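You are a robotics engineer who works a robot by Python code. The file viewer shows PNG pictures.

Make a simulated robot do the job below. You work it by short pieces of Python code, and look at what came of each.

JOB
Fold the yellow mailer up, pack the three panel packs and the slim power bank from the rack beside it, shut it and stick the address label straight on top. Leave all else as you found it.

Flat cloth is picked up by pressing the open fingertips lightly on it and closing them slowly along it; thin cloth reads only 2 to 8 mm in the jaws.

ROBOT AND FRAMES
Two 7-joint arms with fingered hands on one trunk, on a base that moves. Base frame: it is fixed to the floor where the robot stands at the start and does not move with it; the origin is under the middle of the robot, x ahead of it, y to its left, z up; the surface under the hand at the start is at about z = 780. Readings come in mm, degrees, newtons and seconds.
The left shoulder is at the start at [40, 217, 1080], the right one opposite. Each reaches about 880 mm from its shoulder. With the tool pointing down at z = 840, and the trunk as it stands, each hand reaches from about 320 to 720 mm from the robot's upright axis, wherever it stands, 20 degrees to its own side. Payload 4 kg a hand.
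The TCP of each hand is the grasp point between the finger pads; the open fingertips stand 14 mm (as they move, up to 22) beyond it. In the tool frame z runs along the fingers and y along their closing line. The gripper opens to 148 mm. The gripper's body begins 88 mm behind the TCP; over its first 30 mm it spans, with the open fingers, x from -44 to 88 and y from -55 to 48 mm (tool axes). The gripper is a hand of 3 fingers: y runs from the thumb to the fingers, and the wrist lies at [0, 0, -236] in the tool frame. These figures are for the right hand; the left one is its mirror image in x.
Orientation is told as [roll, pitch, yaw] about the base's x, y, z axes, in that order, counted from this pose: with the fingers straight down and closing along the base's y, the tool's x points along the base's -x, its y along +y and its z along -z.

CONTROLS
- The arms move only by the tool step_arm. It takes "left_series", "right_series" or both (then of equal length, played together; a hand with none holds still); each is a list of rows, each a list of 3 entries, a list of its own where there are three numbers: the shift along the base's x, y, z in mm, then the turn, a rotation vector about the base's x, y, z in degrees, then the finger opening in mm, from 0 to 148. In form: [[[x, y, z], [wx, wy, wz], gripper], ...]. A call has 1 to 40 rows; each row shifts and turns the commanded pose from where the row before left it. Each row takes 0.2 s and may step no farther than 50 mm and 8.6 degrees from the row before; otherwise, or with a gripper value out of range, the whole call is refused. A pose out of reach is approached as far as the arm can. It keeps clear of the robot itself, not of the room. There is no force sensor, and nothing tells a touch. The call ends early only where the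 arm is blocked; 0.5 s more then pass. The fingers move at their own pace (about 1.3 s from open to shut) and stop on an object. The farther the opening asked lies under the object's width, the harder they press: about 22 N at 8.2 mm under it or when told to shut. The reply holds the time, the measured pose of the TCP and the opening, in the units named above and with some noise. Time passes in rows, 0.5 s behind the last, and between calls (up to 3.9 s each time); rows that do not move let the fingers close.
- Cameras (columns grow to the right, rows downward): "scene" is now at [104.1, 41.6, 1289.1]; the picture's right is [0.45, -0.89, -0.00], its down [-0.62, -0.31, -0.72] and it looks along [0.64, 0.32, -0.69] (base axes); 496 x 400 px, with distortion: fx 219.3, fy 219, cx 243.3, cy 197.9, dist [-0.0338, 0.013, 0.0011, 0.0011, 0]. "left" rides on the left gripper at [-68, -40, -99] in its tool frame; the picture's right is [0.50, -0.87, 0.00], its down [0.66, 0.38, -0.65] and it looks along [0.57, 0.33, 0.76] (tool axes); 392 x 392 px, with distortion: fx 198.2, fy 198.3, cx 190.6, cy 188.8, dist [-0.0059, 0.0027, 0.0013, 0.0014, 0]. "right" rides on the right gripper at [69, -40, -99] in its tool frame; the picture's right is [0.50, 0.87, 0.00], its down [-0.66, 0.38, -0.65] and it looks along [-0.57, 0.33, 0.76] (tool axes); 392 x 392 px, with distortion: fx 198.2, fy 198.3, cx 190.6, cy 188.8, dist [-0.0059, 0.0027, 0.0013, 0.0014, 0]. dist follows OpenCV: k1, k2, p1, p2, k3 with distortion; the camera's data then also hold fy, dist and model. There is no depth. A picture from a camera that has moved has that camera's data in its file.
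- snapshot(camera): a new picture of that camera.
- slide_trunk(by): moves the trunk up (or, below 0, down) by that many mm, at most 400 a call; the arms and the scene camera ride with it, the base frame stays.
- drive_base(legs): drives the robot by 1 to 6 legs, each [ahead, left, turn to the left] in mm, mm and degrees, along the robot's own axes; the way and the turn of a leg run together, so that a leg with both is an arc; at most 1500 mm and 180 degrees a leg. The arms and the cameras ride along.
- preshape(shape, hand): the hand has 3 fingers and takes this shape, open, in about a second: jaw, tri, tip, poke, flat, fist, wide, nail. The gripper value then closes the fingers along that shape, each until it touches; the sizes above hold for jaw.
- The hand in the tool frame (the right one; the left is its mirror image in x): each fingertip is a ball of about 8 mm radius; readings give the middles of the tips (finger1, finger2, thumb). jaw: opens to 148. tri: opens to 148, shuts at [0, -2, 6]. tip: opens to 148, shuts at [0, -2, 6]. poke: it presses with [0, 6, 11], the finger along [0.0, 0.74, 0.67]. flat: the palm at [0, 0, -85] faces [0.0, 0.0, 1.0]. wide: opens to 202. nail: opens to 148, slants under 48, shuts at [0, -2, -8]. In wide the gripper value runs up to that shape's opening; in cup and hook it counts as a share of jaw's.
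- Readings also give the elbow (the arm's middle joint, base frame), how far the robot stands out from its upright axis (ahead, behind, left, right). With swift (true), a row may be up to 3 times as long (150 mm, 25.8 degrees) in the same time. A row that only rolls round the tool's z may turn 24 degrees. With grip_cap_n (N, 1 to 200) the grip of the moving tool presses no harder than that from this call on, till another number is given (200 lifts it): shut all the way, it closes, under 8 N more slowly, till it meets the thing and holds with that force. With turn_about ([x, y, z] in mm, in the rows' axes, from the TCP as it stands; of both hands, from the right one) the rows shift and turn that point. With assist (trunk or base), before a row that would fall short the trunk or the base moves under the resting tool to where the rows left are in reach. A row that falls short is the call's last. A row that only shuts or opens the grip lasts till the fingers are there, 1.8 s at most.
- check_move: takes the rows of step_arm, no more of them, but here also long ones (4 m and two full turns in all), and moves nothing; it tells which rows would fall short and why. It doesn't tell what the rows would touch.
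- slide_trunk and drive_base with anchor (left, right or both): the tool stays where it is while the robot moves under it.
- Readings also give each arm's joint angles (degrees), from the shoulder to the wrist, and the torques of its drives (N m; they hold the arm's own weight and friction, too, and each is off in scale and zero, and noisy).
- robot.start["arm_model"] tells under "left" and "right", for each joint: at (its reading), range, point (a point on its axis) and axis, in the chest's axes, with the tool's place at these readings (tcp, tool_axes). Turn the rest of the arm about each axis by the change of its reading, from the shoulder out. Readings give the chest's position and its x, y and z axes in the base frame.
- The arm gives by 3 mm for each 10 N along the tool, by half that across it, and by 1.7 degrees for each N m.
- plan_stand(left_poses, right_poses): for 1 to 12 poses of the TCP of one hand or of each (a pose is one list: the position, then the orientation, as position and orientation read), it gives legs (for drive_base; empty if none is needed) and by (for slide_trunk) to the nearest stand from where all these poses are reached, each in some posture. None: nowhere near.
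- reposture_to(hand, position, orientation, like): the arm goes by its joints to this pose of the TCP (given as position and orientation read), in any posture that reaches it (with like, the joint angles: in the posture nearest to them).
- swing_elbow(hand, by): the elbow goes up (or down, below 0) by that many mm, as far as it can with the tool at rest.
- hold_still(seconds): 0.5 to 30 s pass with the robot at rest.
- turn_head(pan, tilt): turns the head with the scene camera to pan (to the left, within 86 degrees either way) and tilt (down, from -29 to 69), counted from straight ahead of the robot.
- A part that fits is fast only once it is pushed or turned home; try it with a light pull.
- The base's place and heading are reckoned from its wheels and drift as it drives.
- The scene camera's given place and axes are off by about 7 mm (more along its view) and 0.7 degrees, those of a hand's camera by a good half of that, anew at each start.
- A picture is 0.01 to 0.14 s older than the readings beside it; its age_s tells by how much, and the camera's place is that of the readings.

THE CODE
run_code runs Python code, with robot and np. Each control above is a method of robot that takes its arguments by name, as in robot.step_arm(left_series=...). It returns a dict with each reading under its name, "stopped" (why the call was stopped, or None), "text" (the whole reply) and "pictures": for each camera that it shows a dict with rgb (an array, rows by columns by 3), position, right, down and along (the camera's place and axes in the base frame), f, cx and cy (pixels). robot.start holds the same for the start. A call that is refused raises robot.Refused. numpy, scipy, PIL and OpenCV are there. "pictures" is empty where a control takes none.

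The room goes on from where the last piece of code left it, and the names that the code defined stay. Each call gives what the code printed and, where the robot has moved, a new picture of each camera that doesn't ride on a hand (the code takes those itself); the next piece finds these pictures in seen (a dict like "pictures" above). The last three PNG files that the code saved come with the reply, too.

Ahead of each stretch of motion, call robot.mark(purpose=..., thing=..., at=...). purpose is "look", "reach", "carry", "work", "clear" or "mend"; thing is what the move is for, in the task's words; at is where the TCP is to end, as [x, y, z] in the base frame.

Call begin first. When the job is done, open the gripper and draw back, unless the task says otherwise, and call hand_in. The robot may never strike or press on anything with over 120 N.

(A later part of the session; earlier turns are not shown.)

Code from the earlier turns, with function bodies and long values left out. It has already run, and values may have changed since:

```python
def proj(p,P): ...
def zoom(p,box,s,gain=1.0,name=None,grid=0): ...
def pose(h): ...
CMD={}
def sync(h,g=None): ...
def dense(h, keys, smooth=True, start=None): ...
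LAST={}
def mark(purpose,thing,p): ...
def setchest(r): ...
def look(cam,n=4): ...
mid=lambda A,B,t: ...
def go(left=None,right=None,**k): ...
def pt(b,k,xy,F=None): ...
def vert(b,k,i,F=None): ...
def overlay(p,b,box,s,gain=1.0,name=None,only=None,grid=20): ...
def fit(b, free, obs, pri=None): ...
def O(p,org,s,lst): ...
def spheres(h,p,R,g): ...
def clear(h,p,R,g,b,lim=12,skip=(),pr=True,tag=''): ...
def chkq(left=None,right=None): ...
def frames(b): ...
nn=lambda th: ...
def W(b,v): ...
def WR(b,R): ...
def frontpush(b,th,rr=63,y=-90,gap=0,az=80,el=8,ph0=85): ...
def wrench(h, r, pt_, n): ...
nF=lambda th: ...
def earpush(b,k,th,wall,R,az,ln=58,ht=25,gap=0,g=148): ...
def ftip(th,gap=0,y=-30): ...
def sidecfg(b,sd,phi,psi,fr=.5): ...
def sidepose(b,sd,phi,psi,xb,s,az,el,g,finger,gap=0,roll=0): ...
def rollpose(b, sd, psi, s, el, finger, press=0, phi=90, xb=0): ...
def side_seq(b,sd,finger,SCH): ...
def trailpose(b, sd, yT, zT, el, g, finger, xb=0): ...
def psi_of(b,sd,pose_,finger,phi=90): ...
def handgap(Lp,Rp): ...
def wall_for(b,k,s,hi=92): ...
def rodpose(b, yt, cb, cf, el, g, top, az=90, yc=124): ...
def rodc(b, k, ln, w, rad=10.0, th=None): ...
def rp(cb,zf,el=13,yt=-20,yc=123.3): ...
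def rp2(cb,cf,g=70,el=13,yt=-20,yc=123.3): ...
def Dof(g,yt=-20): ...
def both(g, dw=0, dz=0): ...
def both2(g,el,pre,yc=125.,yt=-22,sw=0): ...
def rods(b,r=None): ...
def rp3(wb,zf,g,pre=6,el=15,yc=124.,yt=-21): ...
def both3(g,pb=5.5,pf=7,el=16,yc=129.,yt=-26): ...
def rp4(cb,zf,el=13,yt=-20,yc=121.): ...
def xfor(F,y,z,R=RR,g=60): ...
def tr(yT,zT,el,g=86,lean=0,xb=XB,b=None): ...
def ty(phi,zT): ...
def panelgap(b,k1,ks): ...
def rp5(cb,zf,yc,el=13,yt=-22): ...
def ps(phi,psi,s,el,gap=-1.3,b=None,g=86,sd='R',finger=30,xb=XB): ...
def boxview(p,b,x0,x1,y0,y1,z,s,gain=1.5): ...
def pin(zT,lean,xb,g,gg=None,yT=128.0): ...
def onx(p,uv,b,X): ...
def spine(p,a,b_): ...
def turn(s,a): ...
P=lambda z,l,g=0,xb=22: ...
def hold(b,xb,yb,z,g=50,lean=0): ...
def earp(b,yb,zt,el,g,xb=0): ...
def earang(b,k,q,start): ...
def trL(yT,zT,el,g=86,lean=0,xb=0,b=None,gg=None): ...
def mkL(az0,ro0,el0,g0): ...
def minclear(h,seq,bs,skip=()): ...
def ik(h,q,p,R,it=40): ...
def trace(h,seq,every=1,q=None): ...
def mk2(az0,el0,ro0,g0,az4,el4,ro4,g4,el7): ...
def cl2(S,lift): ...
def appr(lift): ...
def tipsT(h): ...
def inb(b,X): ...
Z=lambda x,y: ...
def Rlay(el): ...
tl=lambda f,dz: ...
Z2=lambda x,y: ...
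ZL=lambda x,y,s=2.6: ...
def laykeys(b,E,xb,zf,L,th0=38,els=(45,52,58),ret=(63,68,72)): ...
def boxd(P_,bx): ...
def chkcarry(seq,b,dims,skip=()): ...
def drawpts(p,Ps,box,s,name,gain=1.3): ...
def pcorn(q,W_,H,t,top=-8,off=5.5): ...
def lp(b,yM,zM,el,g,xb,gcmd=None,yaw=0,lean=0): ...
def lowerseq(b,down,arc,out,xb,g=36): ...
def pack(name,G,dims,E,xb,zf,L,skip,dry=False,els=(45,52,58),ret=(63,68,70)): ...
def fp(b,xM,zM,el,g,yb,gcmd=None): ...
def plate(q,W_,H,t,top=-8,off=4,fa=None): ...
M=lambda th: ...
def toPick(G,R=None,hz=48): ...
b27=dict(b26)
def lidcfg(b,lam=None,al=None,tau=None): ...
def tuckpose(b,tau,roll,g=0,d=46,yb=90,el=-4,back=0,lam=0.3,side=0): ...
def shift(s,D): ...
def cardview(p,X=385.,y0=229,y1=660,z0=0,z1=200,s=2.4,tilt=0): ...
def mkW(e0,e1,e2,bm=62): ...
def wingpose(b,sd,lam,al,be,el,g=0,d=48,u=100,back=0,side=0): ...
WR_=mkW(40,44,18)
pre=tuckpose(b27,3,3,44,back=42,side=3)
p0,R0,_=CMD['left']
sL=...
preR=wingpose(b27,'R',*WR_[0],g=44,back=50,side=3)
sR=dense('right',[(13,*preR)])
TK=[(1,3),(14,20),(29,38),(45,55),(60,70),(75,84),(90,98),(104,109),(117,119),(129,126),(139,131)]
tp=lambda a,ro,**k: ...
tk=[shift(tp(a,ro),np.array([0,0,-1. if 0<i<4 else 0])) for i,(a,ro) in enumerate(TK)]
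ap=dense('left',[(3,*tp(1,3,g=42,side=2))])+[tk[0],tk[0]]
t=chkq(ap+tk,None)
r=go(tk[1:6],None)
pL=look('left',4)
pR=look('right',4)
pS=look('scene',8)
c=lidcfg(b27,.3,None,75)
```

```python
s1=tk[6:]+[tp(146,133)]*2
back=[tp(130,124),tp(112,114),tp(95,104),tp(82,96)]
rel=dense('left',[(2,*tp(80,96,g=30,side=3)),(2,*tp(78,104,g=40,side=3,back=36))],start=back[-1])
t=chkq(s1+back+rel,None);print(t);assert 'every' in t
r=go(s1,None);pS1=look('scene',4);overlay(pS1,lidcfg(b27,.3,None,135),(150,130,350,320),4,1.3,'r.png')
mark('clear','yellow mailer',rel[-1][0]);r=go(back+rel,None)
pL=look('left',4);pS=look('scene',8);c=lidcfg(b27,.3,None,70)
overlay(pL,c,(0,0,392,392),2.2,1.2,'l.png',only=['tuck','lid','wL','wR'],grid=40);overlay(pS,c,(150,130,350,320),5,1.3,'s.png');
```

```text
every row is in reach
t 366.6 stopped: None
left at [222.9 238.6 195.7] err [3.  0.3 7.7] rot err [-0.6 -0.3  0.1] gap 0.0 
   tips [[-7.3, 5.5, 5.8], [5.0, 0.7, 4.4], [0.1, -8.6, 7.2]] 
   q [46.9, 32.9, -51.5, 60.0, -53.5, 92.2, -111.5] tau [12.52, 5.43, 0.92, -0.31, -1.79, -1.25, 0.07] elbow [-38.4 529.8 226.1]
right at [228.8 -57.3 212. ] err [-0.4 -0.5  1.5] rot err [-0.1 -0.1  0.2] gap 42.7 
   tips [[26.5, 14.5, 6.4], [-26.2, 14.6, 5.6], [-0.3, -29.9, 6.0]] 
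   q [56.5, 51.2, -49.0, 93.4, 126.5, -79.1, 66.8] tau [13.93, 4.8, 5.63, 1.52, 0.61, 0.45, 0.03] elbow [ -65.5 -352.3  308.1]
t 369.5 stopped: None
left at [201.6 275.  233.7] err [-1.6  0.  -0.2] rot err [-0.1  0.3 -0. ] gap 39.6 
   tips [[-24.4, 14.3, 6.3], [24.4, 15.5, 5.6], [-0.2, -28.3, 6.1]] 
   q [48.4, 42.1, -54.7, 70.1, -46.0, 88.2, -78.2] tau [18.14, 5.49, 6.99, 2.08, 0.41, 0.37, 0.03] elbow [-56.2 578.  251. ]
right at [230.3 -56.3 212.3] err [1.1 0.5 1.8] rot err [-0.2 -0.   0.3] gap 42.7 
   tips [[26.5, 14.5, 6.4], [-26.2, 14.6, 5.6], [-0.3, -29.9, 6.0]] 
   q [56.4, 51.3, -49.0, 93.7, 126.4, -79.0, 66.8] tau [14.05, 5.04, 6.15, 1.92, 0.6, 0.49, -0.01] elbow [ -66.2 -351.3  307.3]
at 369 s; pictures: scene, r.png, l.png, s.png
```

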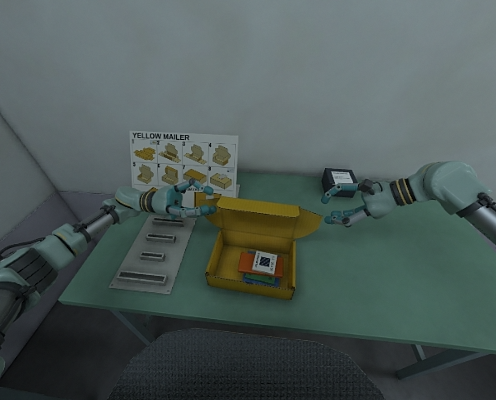

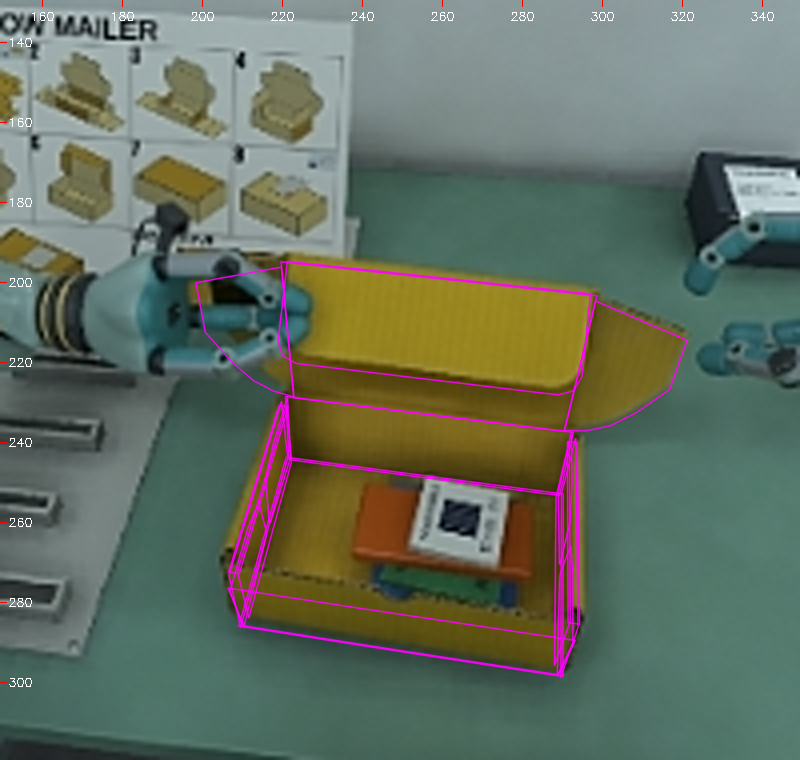

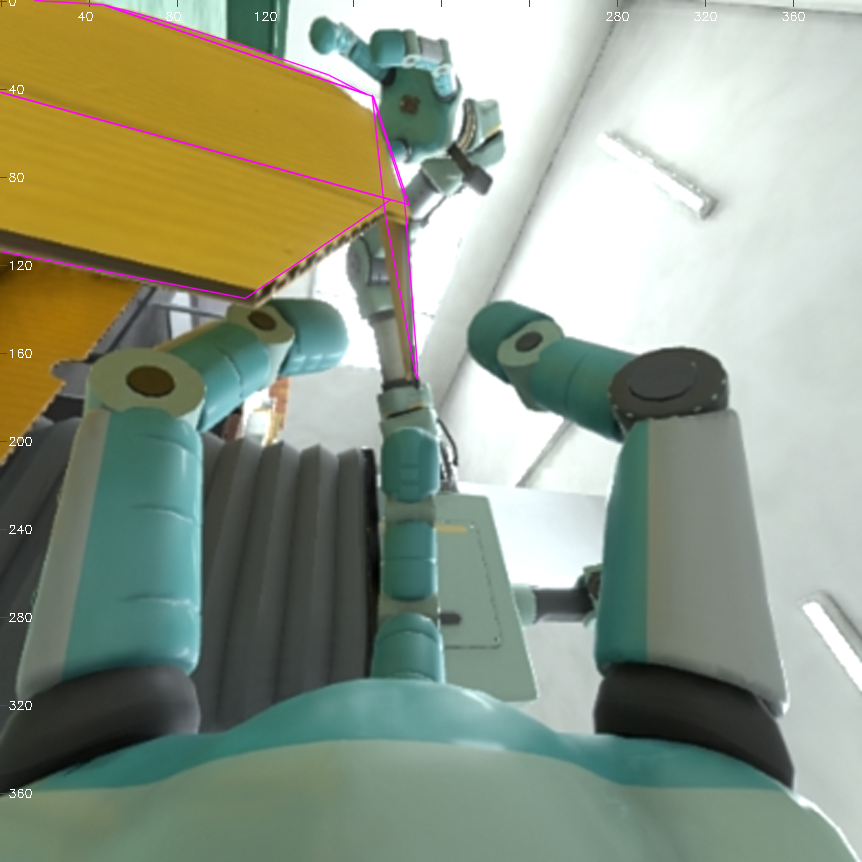

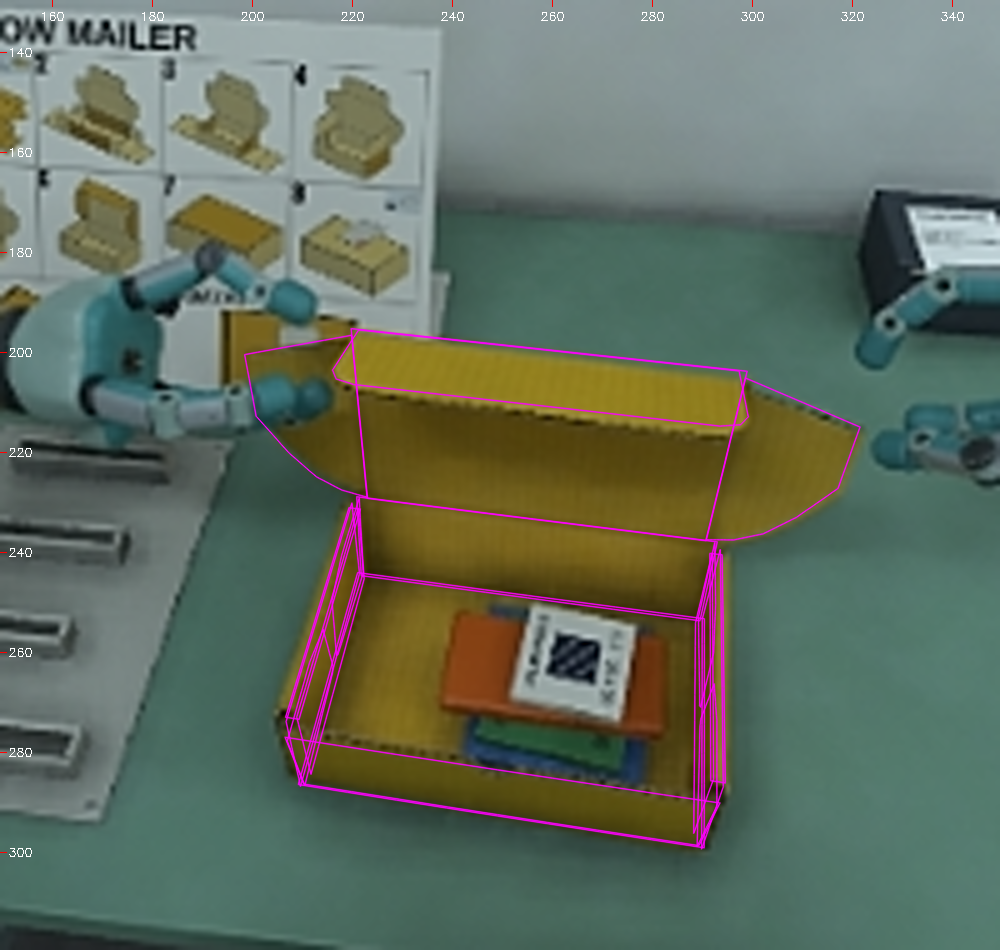

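```python
b28=lidcfg(b27,1.8,None,72);b28.update(wL=-2,wR=1)
WL_=mkW(-4,-4,14)
preL=wingpose(b28,'L',1.8,0,12,-4,g=44,back=42,side=2,u=102);p0,R0,_=CMD['left']
sL=dense('left',[(3,np.array([212,340,218.]),mid(R0,preL[1],.45),44),(3,preL[0]+[-8,8,5],mid(R0,preL[1],.95),44),(1,*preL)])
print(minclear('left',sL,[b28]*7));C_,rad_,_=spheres('left',*preL);print('card',(C_[:,0]+rad_-C_[:,2]*.4).max())
t=chkq(sL+[wingpose(b28,'L',*k) for k in WL_],[CMD['right']]*7+[wingpose(b28,'R',*k) for k in WR_]);print(t)
mark('reach','yellow mailer',preL[0]);r=go(sL,None)
pL=look('left',4);pR=look('right',4);pS=look('scene',8)
overlay(pL,b28,(0,0,392,392),2.4,1.2,'l.png',only=['tuck','lid','wL','B','oL'],grid=40);overlay(pR,b28,(0,0,392,392),2.4,1.2,'r.png',only=['tuck','lid','wR','oR','iL','B'],grid=40);overlay(pS,b28,(150,130,350,320),5,1.3,'s.png');
```

```text
(15.0, 'wL f150_tip')
card 269.4177180234649
every row is in reach
t 371.4 stopped: None
left at [244.8 345.1 174. ] err [-0.5  1.5 -0.5] rot err [-0.1  0.1 -0.1] gap 41.6 
   tips [[-26.1, 15.7, 5.3], [26.2, 15.2, 5.8], [-0.6, -29.4, 5.7]] 
   q [45.5, 41.2, -50.4, 54.2, -50.4, 92.7, -102.2] tau [17.63, 6.88, 5.53, 2.4, 0.46, 0.3, 0.09] elbow [-64.  574.5 239.4]
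right at [230.3 -55.9 212.4] err [1.2 0.9 1.9] rot err [-0.2 -0.   0.3] gap 42.7 
   tips [[26.5, 14.5, 6.4], [-26.2, 14.6, 5.6], [-0.3, -29.9, 6.0]] 
   q [56.4, 51.3, -49.0, 93.7, 126.4, -79.0, 66.8] tau [13.39, 6.2, 6.16, 2.0, 0.58, 0.49, -0.01] elbow [ -66.2 -351.3  307.3]
at 371 s; pictures: scene, l.png, r.png, s.png
```

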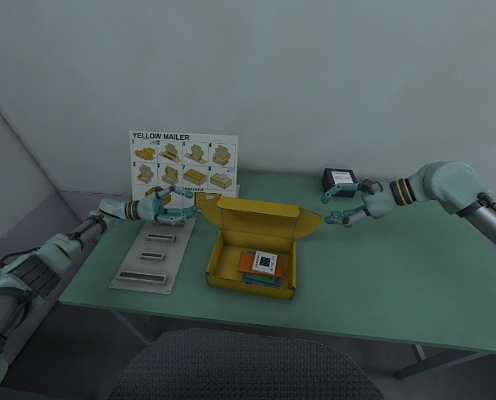

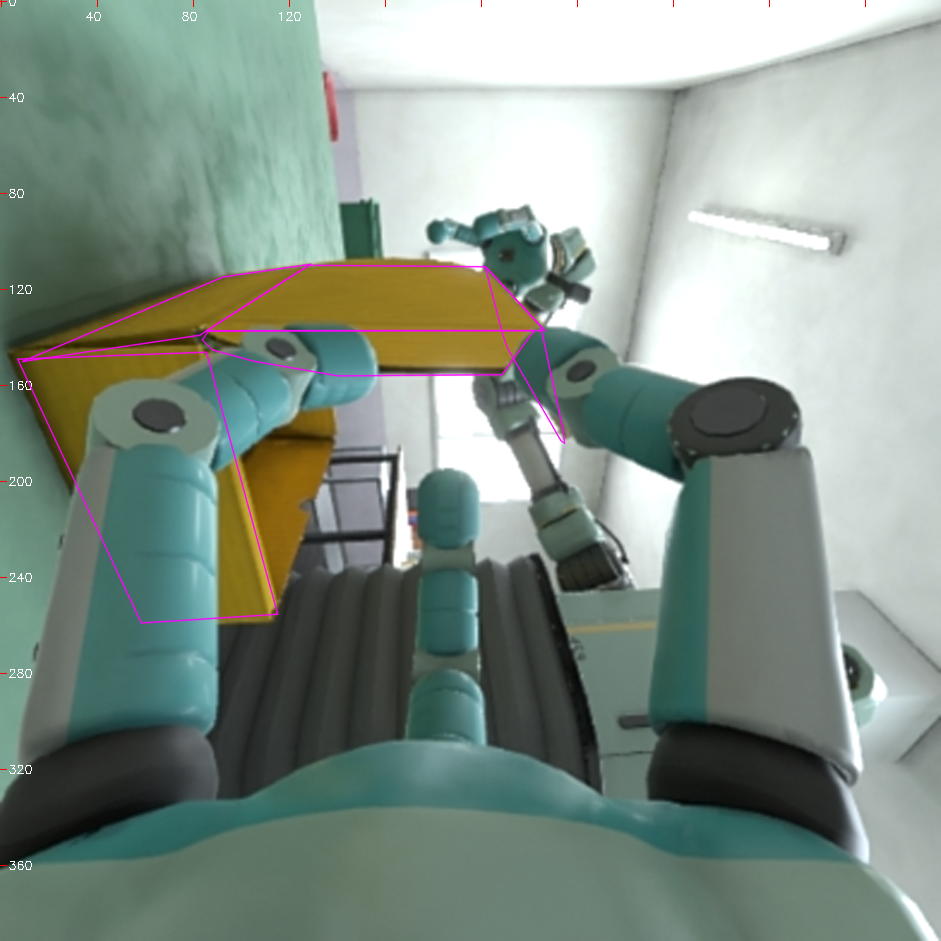

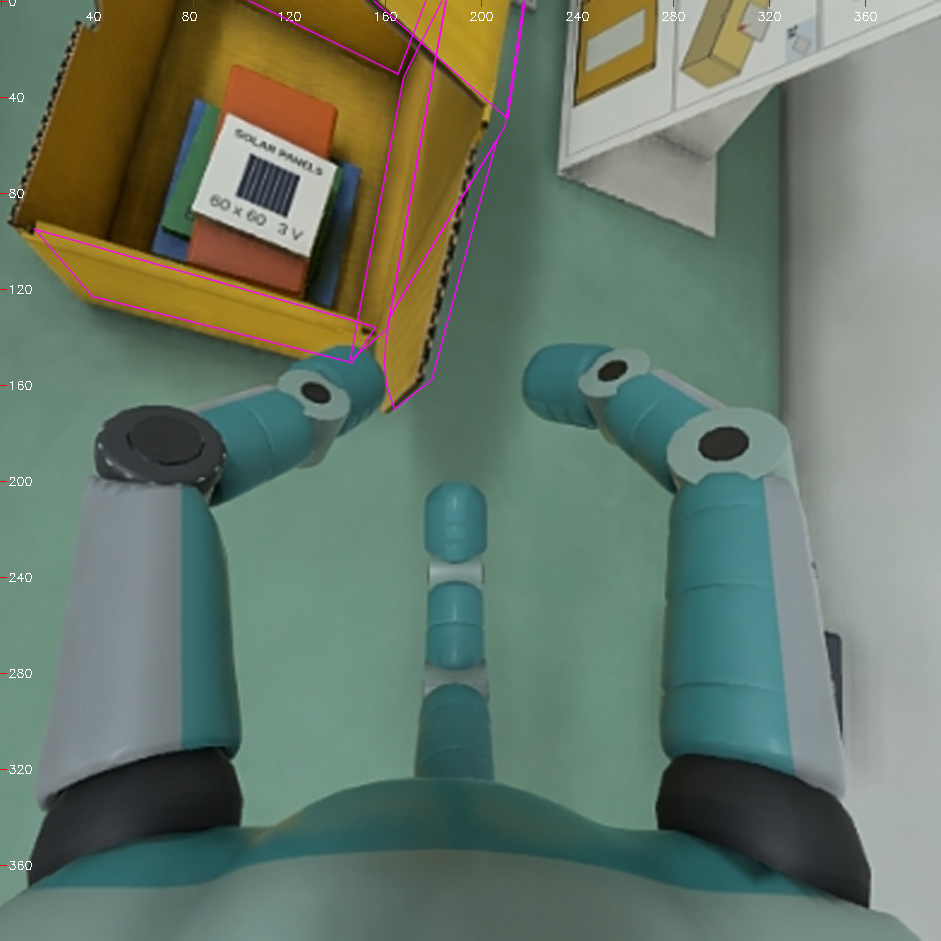

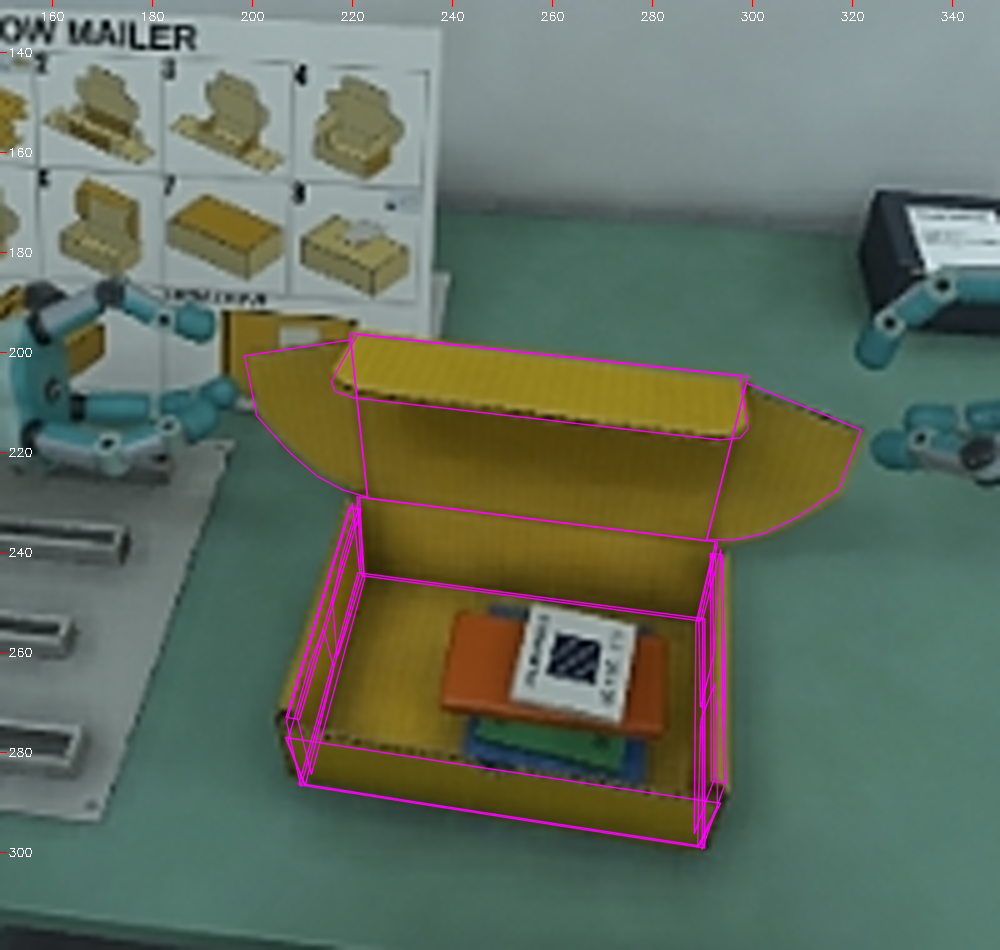

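```python
def WW(k,sd,**kw): return wingpose(b28,sd,*k,**{**dict(u=103),**kw})
FK=[(0,12),(12,26),(25,37),(40,46),(55,53),(70,58),(85,61),(96,62),(103,62)]
kL=[(1,a,be,-4) for a,be in FK];kR=[(1,a,be,40+4*min(1,a/50)) for a,be in FK]
apL=dense('left',[(3,*WW(kL[0],'L',g=42,side=2))])+[WW(kL[0],'L')]*2;apR=dense('right',[(3,*WW(kR[0],'R',g=42,side=2))])+[WW(kR[0],'R')]*2
fL=[WW(k,'L') for k in kL[1:]];fR=[WW(k,'R') for k in kR[1:]]
t=chkq(apL+fL,apR+fR);print(t);assert 'every' in t
mark('reach','yellow mailer',apL[-1][0]);r=go(apL,apR,grip_cap_n=15,quiet=True);print(r['left_fingertips'],r['right_fingertips'])
mark('work','yellow mailer',fL[-1][0]);r=go(fL,fR)
pL=look('left',4);pR=look('right',4);pS=look('scene',8);c=lidcfg(b28,1,97,72)
overlay(pL,c,(0,0,392,392),2.4,1.2,'l.png',only=['tuck','lid','wL','B','oL'],grid=40);overlay(pR,c,(0,0,392,392),2.4,1.2,'r.png',only=['tuck','lid','wR','oR','iR','B'],grid=40);overlay(pS,c,(170,160,330,320),6,1.3,'s.png');
```

```text
every row is in reach
[[-5.6, 3.2, 5.7], [9.2, 5.2, 6.0], [-0.7, -6.1, 5.6]] [[4.5, 0.0, 5.4], [-6.7, 1.3, 5.1], [0.0, -12.4, 5.1]]
t 376.8 stopped: None
left at [197.6 253.8 177.8] err [0.3 8.  0.1] rot err [-0.1  0.2  1.1] gap 0.0 
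   tips [[-7.2, 2.0, 4.8], [12.8, 6.6, 9.7], [-0.1, -5.7, 4.3]] 
   q [9.7, 38.1, -37.8, 119.6, -29.9, -21.0, -75.2] tau [10.18, 2.04, 0.53, 7.23, -0.24, 1.9, -0.01] elbow [-208.5  563.2  141.9]
right at [184.8  35.1 183.6] err [-2.6 -7.   2.9] rot err [-0.9 -0.4 -1.2] gap 5.6 
   tips [[0.6, 6.7, 4.8], [-9.2, 1.5, 5.6], [0.0, -12.4, 5.1]] 
   q [52.0, 37.8, -59.9, 132.4, 64.0, -103.8, 174.6] tau [11.78, -3.81, 3.37, 3.89, 0.98, 2.6, 0.08] elbow [ -31.9 -285.9  253.9]
at 377 s; pictures: scene, l.png, r.png, s.png
```

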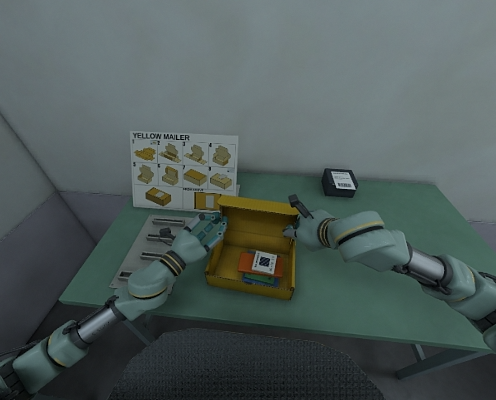

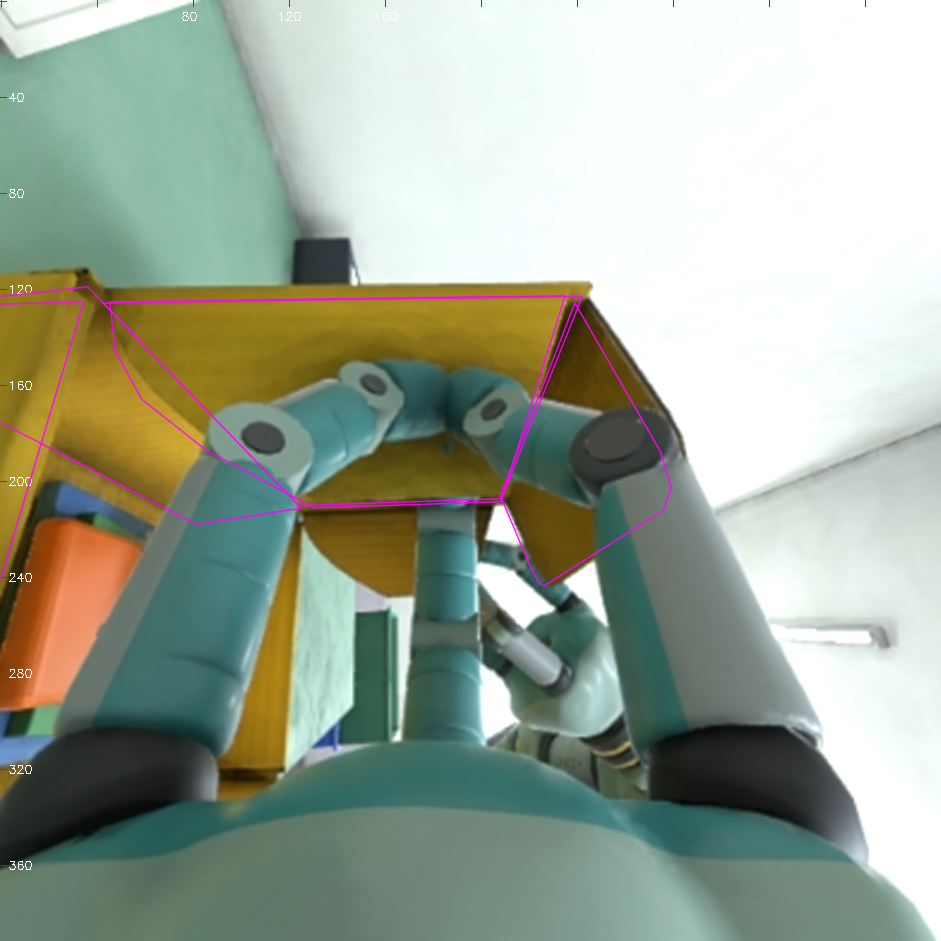

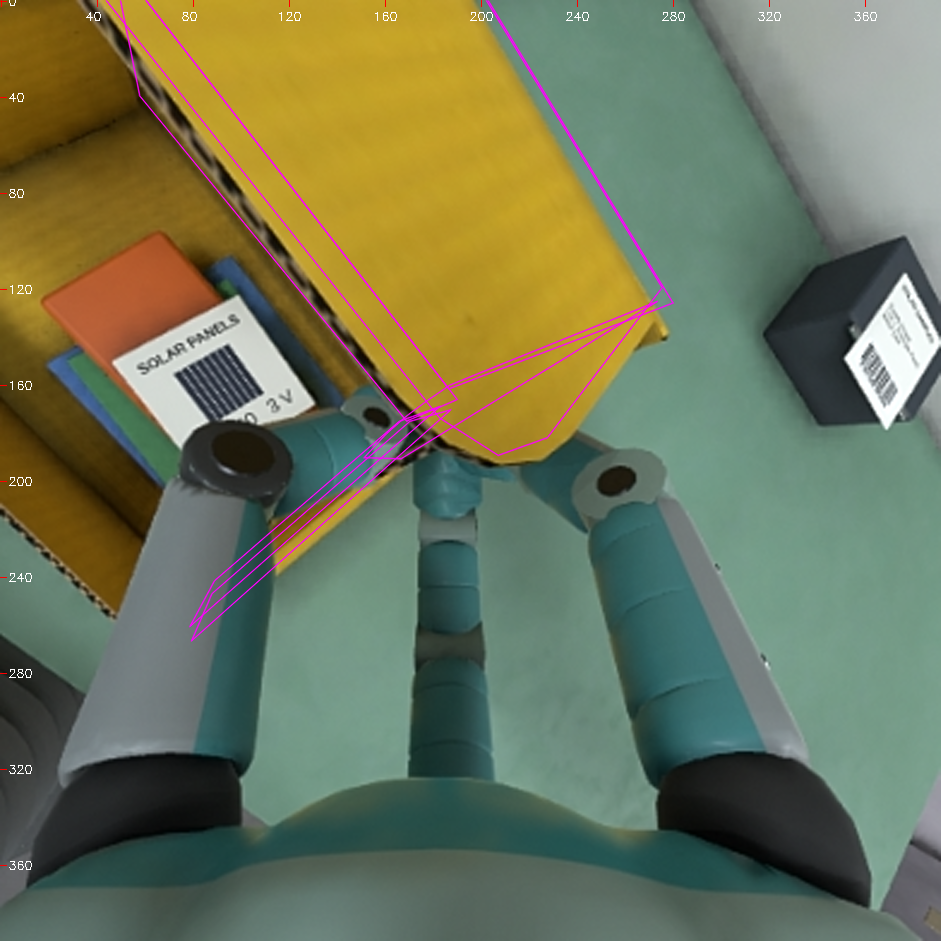

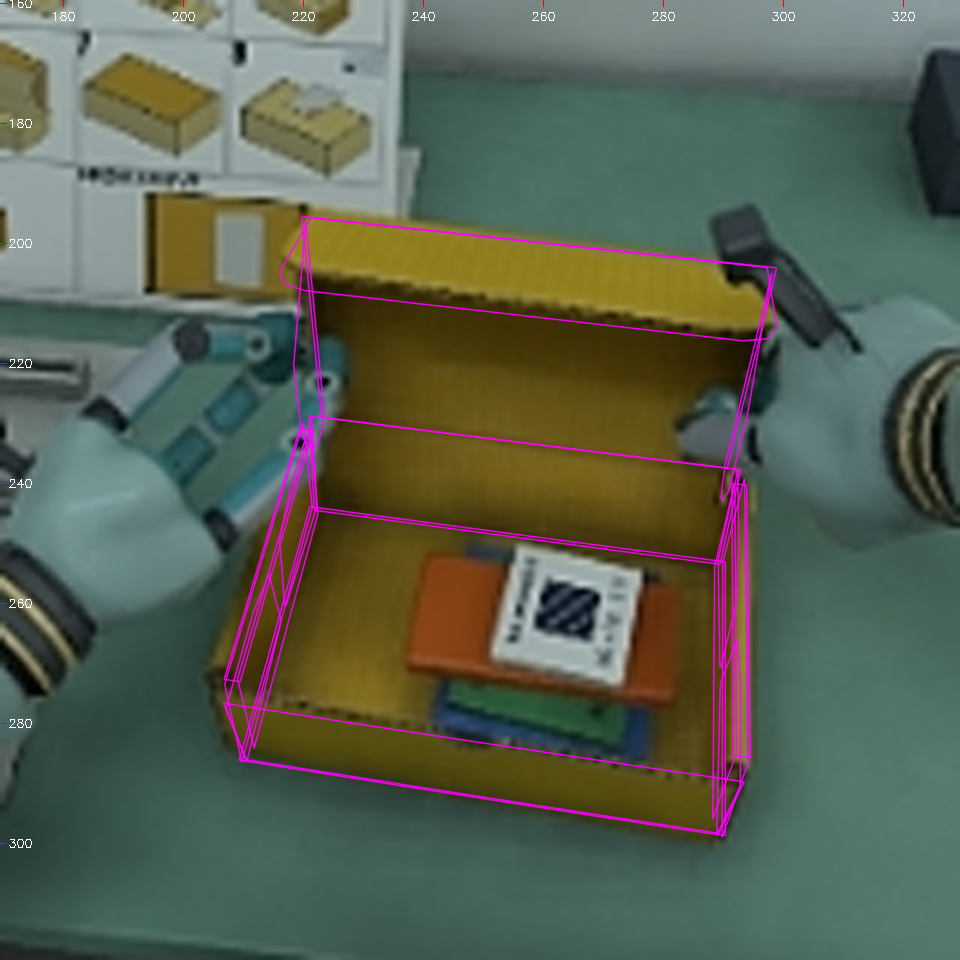

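```python
CK=[(6,104),(14,104),(22,103),(30,101),(38,100),(46,99)]
cL=[WW((l,a,62,-4+18*l/46),'L') for l,a in CK];cR=[WW((l,a,62-4*l/46,44-25*l/46),'R') for l,a in CK]
t=chkq(cL,cR);print(t);assert 'every' in t
mark('work','yellow mailer',cL[-1][0]);r=go(cL[:3],cR[:3],grip_cap_n=8)
pL=look('left',4);pR=look('right',4);pS=look('scene',8);c=lidcfg(b28,22,97,72)
overlay(pL,c,(0,0,392,392),2.4,1.2,'l.png',only=['tuck','lid','wL','B','oL'],grid=40);zoom(pR,(0,0,392,392),2.4,1.2,'r.png',grid=40);overlay(pS,c,(170,160,330,320),6,1.3,'s.png');
```

```text
every row is in reach
t 378.3 stopped: None
left at [163.9 254.6 155.9] err [-0.   7.1  1.8] rot err [-0.3 -0.5  1.1] gap 1.1 
   tips [[-5.5, 3.9, 4.1], [13.6, 7.9, 8.8], [-0.1, -6.8, 5.5]] 
   q [10.5, 44.4, -44.9, 126.8, -19.8, -33.1, -75.8] tau [6.49, 3.32, -0.38, 5.4, 0.2, 1.42, -0.06] elbow [-209.8  589.8  161.7]
right at [152.4  38.1 161.3] err [-1.3 -5.5  5.4] rot err [-0.9 -0.3 -1.3] gap 6.1 
   tips [[0.2, 8.6, 5.0], [-9.7, 3.9, 7.3], [0.2, -13.8, 4.5]] 
   q [29.7, 37.6, -50.2, 139.1, 38.9, -91.5, 161.1] tau [7.13, -0.34, 0.72, 3.22, 1.45, 1.99, -0.03] elbow [-116.5 -287.   175.2]
at 378 s; pictures: scene, l.png, r.png, s.png
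```

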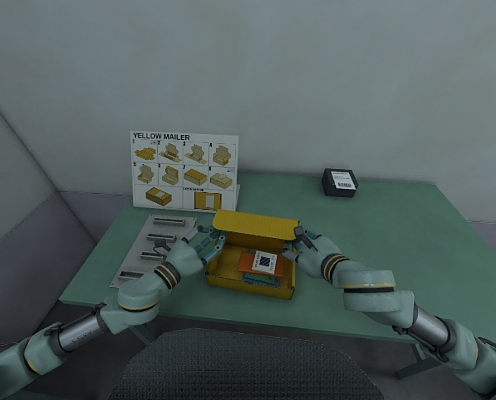

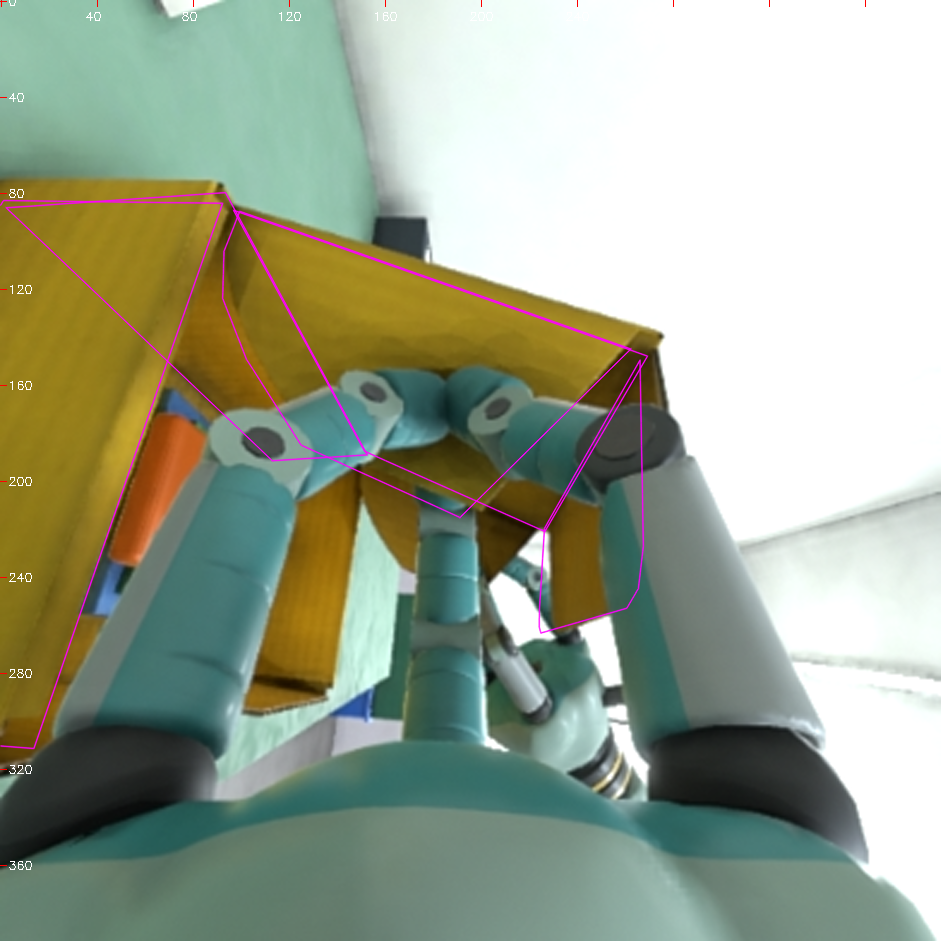

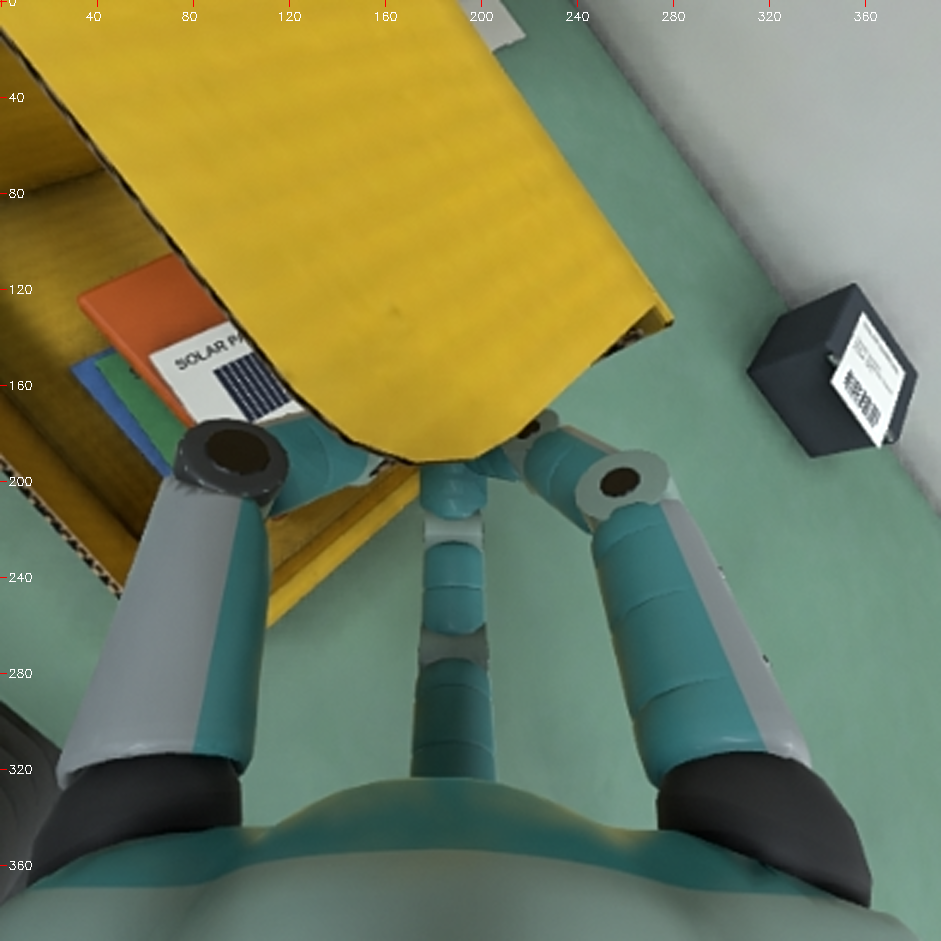

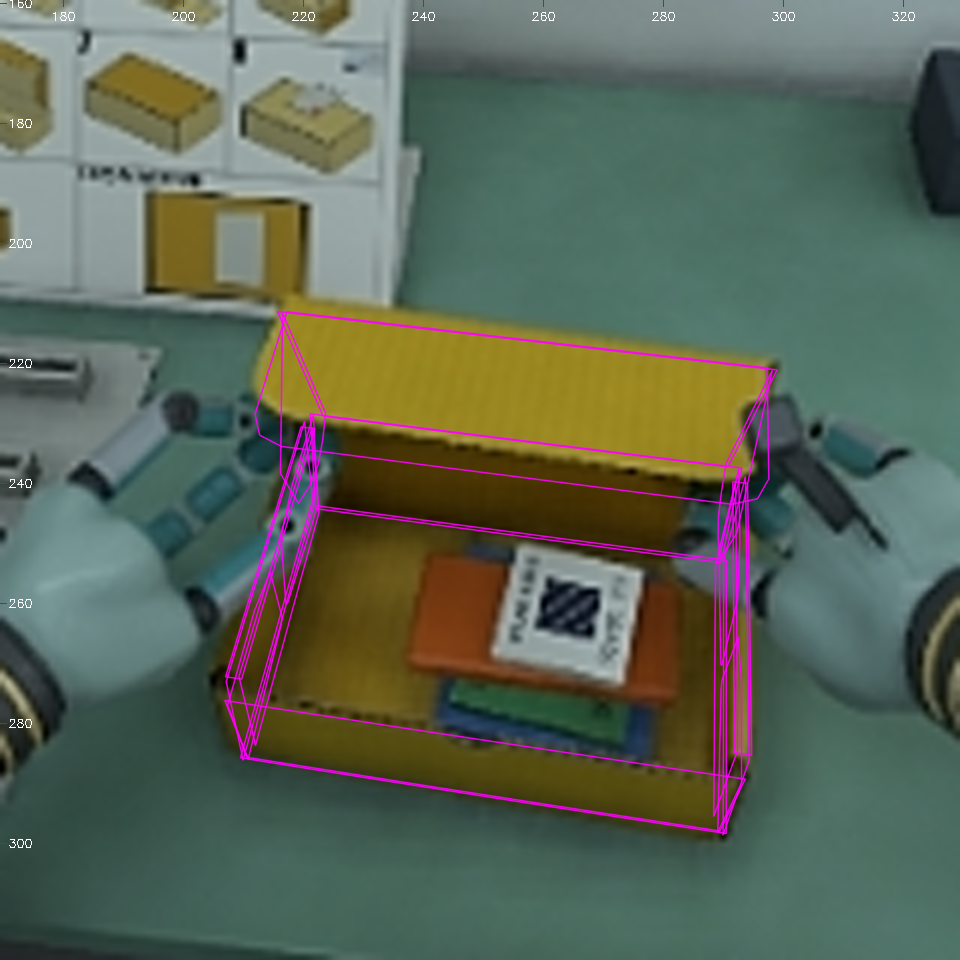

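```python
cL=[WW((l,a,62,-4+18*l/46),'L') for l,a in [(29,104),(36,103),(42,102),(48,101)]];cR=[WW((l,a,62-4*l/46,44-25*l/46),'R') for l,a in [(29,104),(36,103),(42,102),(48,101)]]
t=chkq(cL,cR);print(t);assert 'every' in t
r=go(cL[:2],cR[:2])
eL=pose('left')[0]-CMD['left'][0];eR=pose('right')[0]-CMD['right'][0]
if max(eL[2],eR[2])<8: r=go(cL[2:],cR[2:])
pL=look('left',4);pR=look('right',4);pS=look('scene',8);c=lidcfg(b28,45,97,68)
overlay(pL,c,(0,0,392,392),2.4,1.2,'l.png',only=['tuck','lid','wL','B','oL'],grid=40);zoom(pR,(0,0,392,392),2.4,1.2,'r.png',grid=40);overlay(pS,c,(170,160,330,320),6,1.3,'s.png');
```

```text
every row is in reach
t 379.5 stopped: None
left at [147.4 254.4 135.2] err [-0.2  6.   2.9] rot err [-0.3 -0.5  1.1] gap 1.2 
   tips [[-4.0, 4.1, 3.9], [16.3, 6.9, 8.5], [-0.2, -5.4, 5.2]] 
   q [11.2, 46.5, -48.8, 128.8, -14.2, -38.6, -76.7] tau [6.55, 4.02, 0.24, 5.04, 0.21, 1.41, -0.11] elbow [-212.3  600.5  169. ]
right at [137.   40.6 138.5] err [-0.2 -3.7  5.3] rot err [-0.6 -0.5 -1.3] gap 7.0 
   tips [[1.6, 10.6, 5.1], [-8.4, 4.7, 7.3], [-0.3, -15.0, 5.5]] 
   q [16.2, 38.1, -46.8, 137.9, 19.7, -72.8, 151.8] tau [4.97, 1.57, 1.04, 4.2, 1.25, 1.97, -0.03] elbow [-179.  -291.1  145.2]
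t 380.5 stopped: None
left at [136.9 255.2 113.5] err [-1.2  4.8  2.7] rot err [-0.4 -0.3  1. ] gap 1.1 
   tips [[-5.0, 5.4, 3.4], [16.6, 6.1, 9.0], [-0.2, -5.4, 5.2]] 
   q [12.1, 47.8, -51.8, 129.4, -9.4, -42.3, -77.8] tau [6.66, 5.14, 1.16, 4.64, 0.11, 0.98, -0.05] elbow [-206.9  606.9  175.6]
right at [129.1  40.  114.5] err [ 1.7 -3.1  3.6] rot err [-0.7 -0.3 -1.1] gap 7.4 
   tips [[2.3, 10.0, 6.0], [-6.6, 6.0, 5.6], [0.4, -15.9, 5.6]] 
   q [7.5, 38.9, -45.5, 133.5, 3.0, -54.6, 149.2] tau [4.1, 2.58, 0.54, 5.03, 0.72, 1.67, 0.01] elbow [-220.5 -295.4  136.9]
at 380 s; pictures: scene, l.png, r.png, s.png
```

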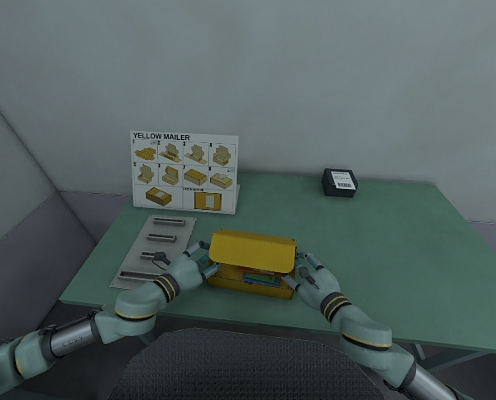

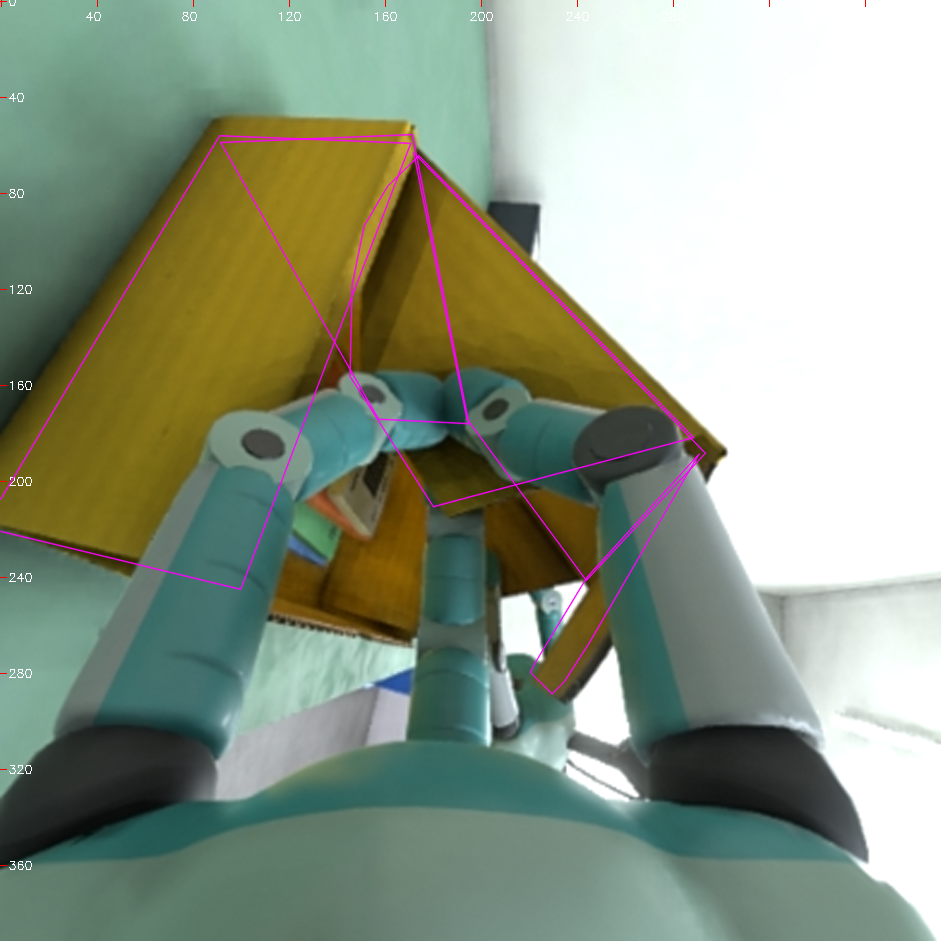

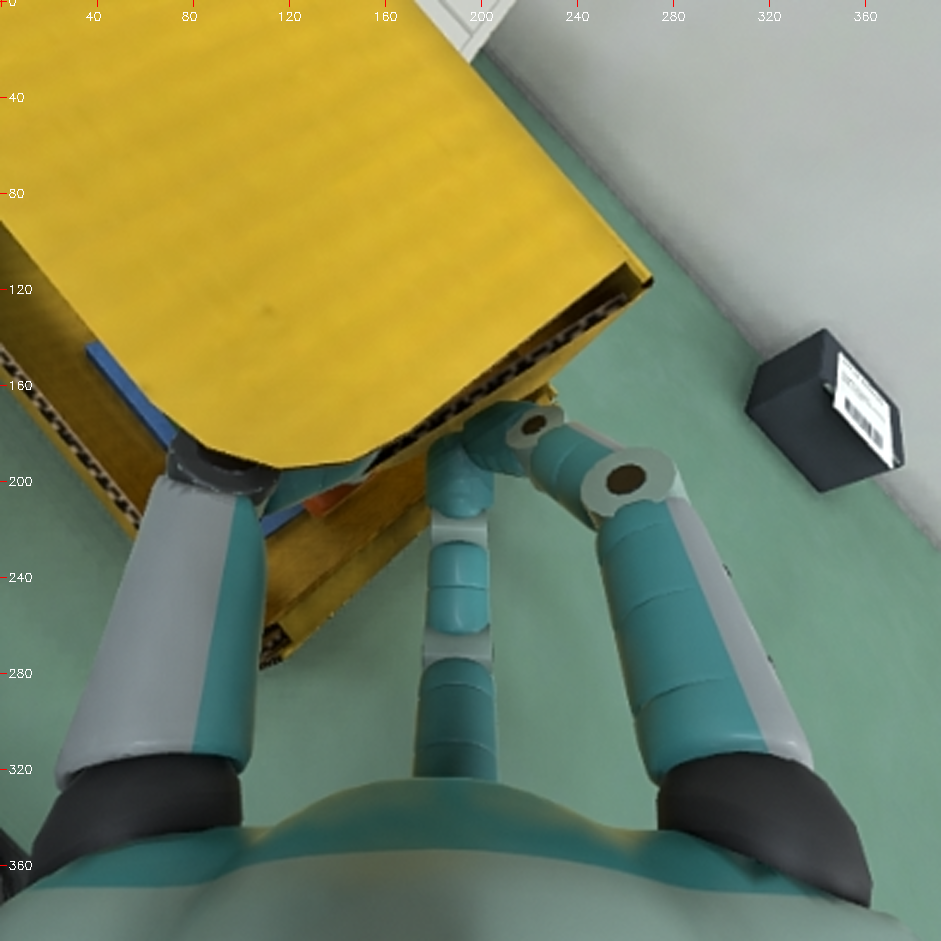

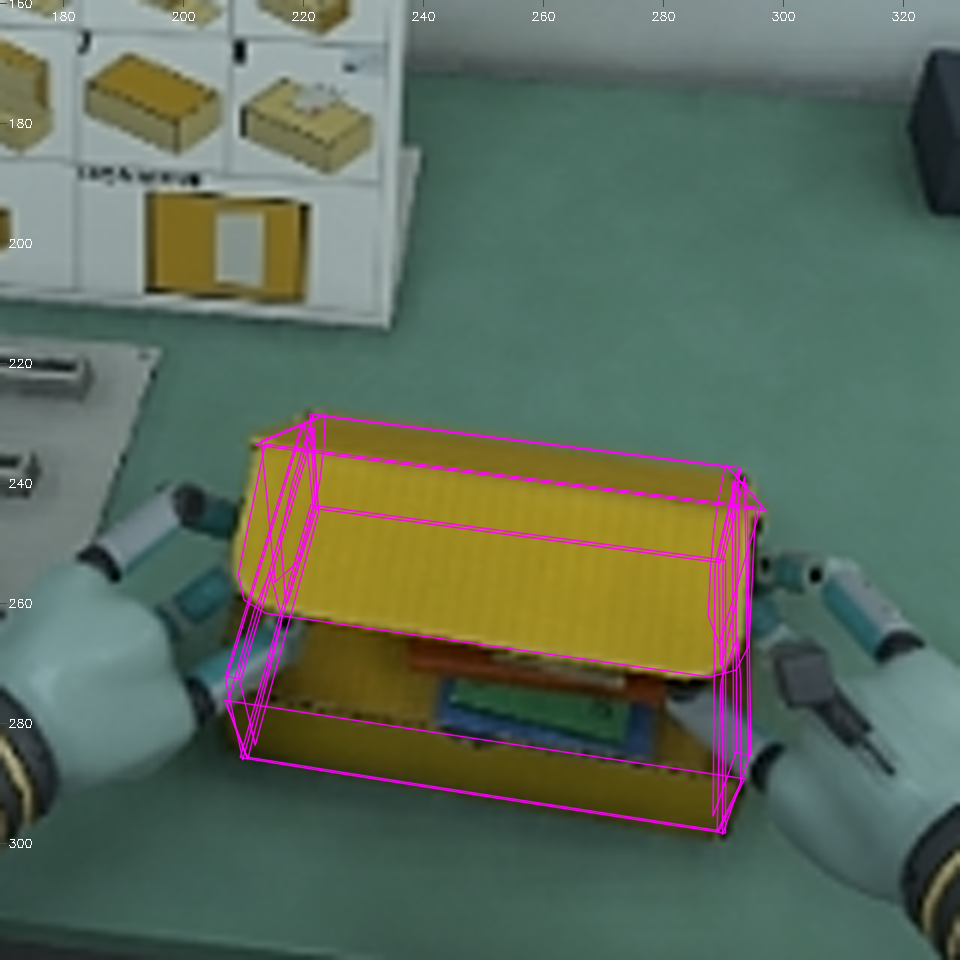

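```python
obs=O(pL,(0,0),2.4,[('lid',(300.7,109.7,-2.5),(727,452)),('base',(78.5,120.8,-2.5),(213,118)),('oL',(78.5,194.5,-2.5),(409,122)),('wL',5,(452,515)),('tuck',(369.7,-90,0),(562,700))])
obs+=O(pR,(0,0),2.4,[('lid',(300.7,-109.7,-2.5),(654,280)),('oR',(-74,-198,-2.5),(268,655)),('tuck',(369.7,0,-2.5),(0,222)) ][:2])
obs+=O(pS,(170,160),6,[('lid',(300.7,109.7,-2.5),(249,439)),('lid',(300.7,-109.7,-2.5),(764,511)),('tuck',(369.7,90,-2.5),(268,612)),('tuck',(369.7,-90,-2.5),(710,676)),('base',(-79.2,-120.8,-2.5),(725,836)),('base',(-79.2,120.8,-2.5),(238,757))])
b29=fit(lidcfg(b28,45,95,68),['x','y','yaw','B','lid','tuck'],obs);F_=frames(b29)
for p,k,i,uv in obs: print(p['cam'],k,i,np.round(proj(p,vert(b29,k,i,F_) if isinstance(i,int) else pt(b29,k,i,F_))[0]-uv,1))
print('lam',b29['lid']+b29['B']-90)
```

```text
{'x': 152.8, 'y': 147.2, 'yaw': -4.9, 'B': 85.1, 'lid': 49.1, 'tuck': 53.5} rms 2.61
left lid (300.7, 109.7, -2.5) [0.2 0.2]
left base (78.5, 120.8, -2.5) [0.1 3.9]
left oL (78.5, 194.5, -2.5) [0.4 6.7]
left wL 5 [-7.7 -0.9]
left tuck (369.7, -90, 0) [-0.7  2.4]
right lid (300.7, -109.7, -2.5) [ 0.4 -1.5]
right oR (-74, -198, -2.5) [ 2.1 -0.5]
scene lid (300.7, 109.7, -2.5) [-0.5 -0. ]
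scene lid (300.7, -109.7, -2.5) [0.2 1.4]
scene tuck (369.7, 90, -2.5) [-3.9 -2.2]
scene tuck (369.7, -90, -2.5) [-0.8  0.4]
scene base (-79.2, -120.8, -2.5) [-0.7  3.7]
scene base (-79.2, 120.8, -2.5) [-2.   1.1]
lam 44.22897673526174
at 380 s; pictures: none, as the robot has not moved
```

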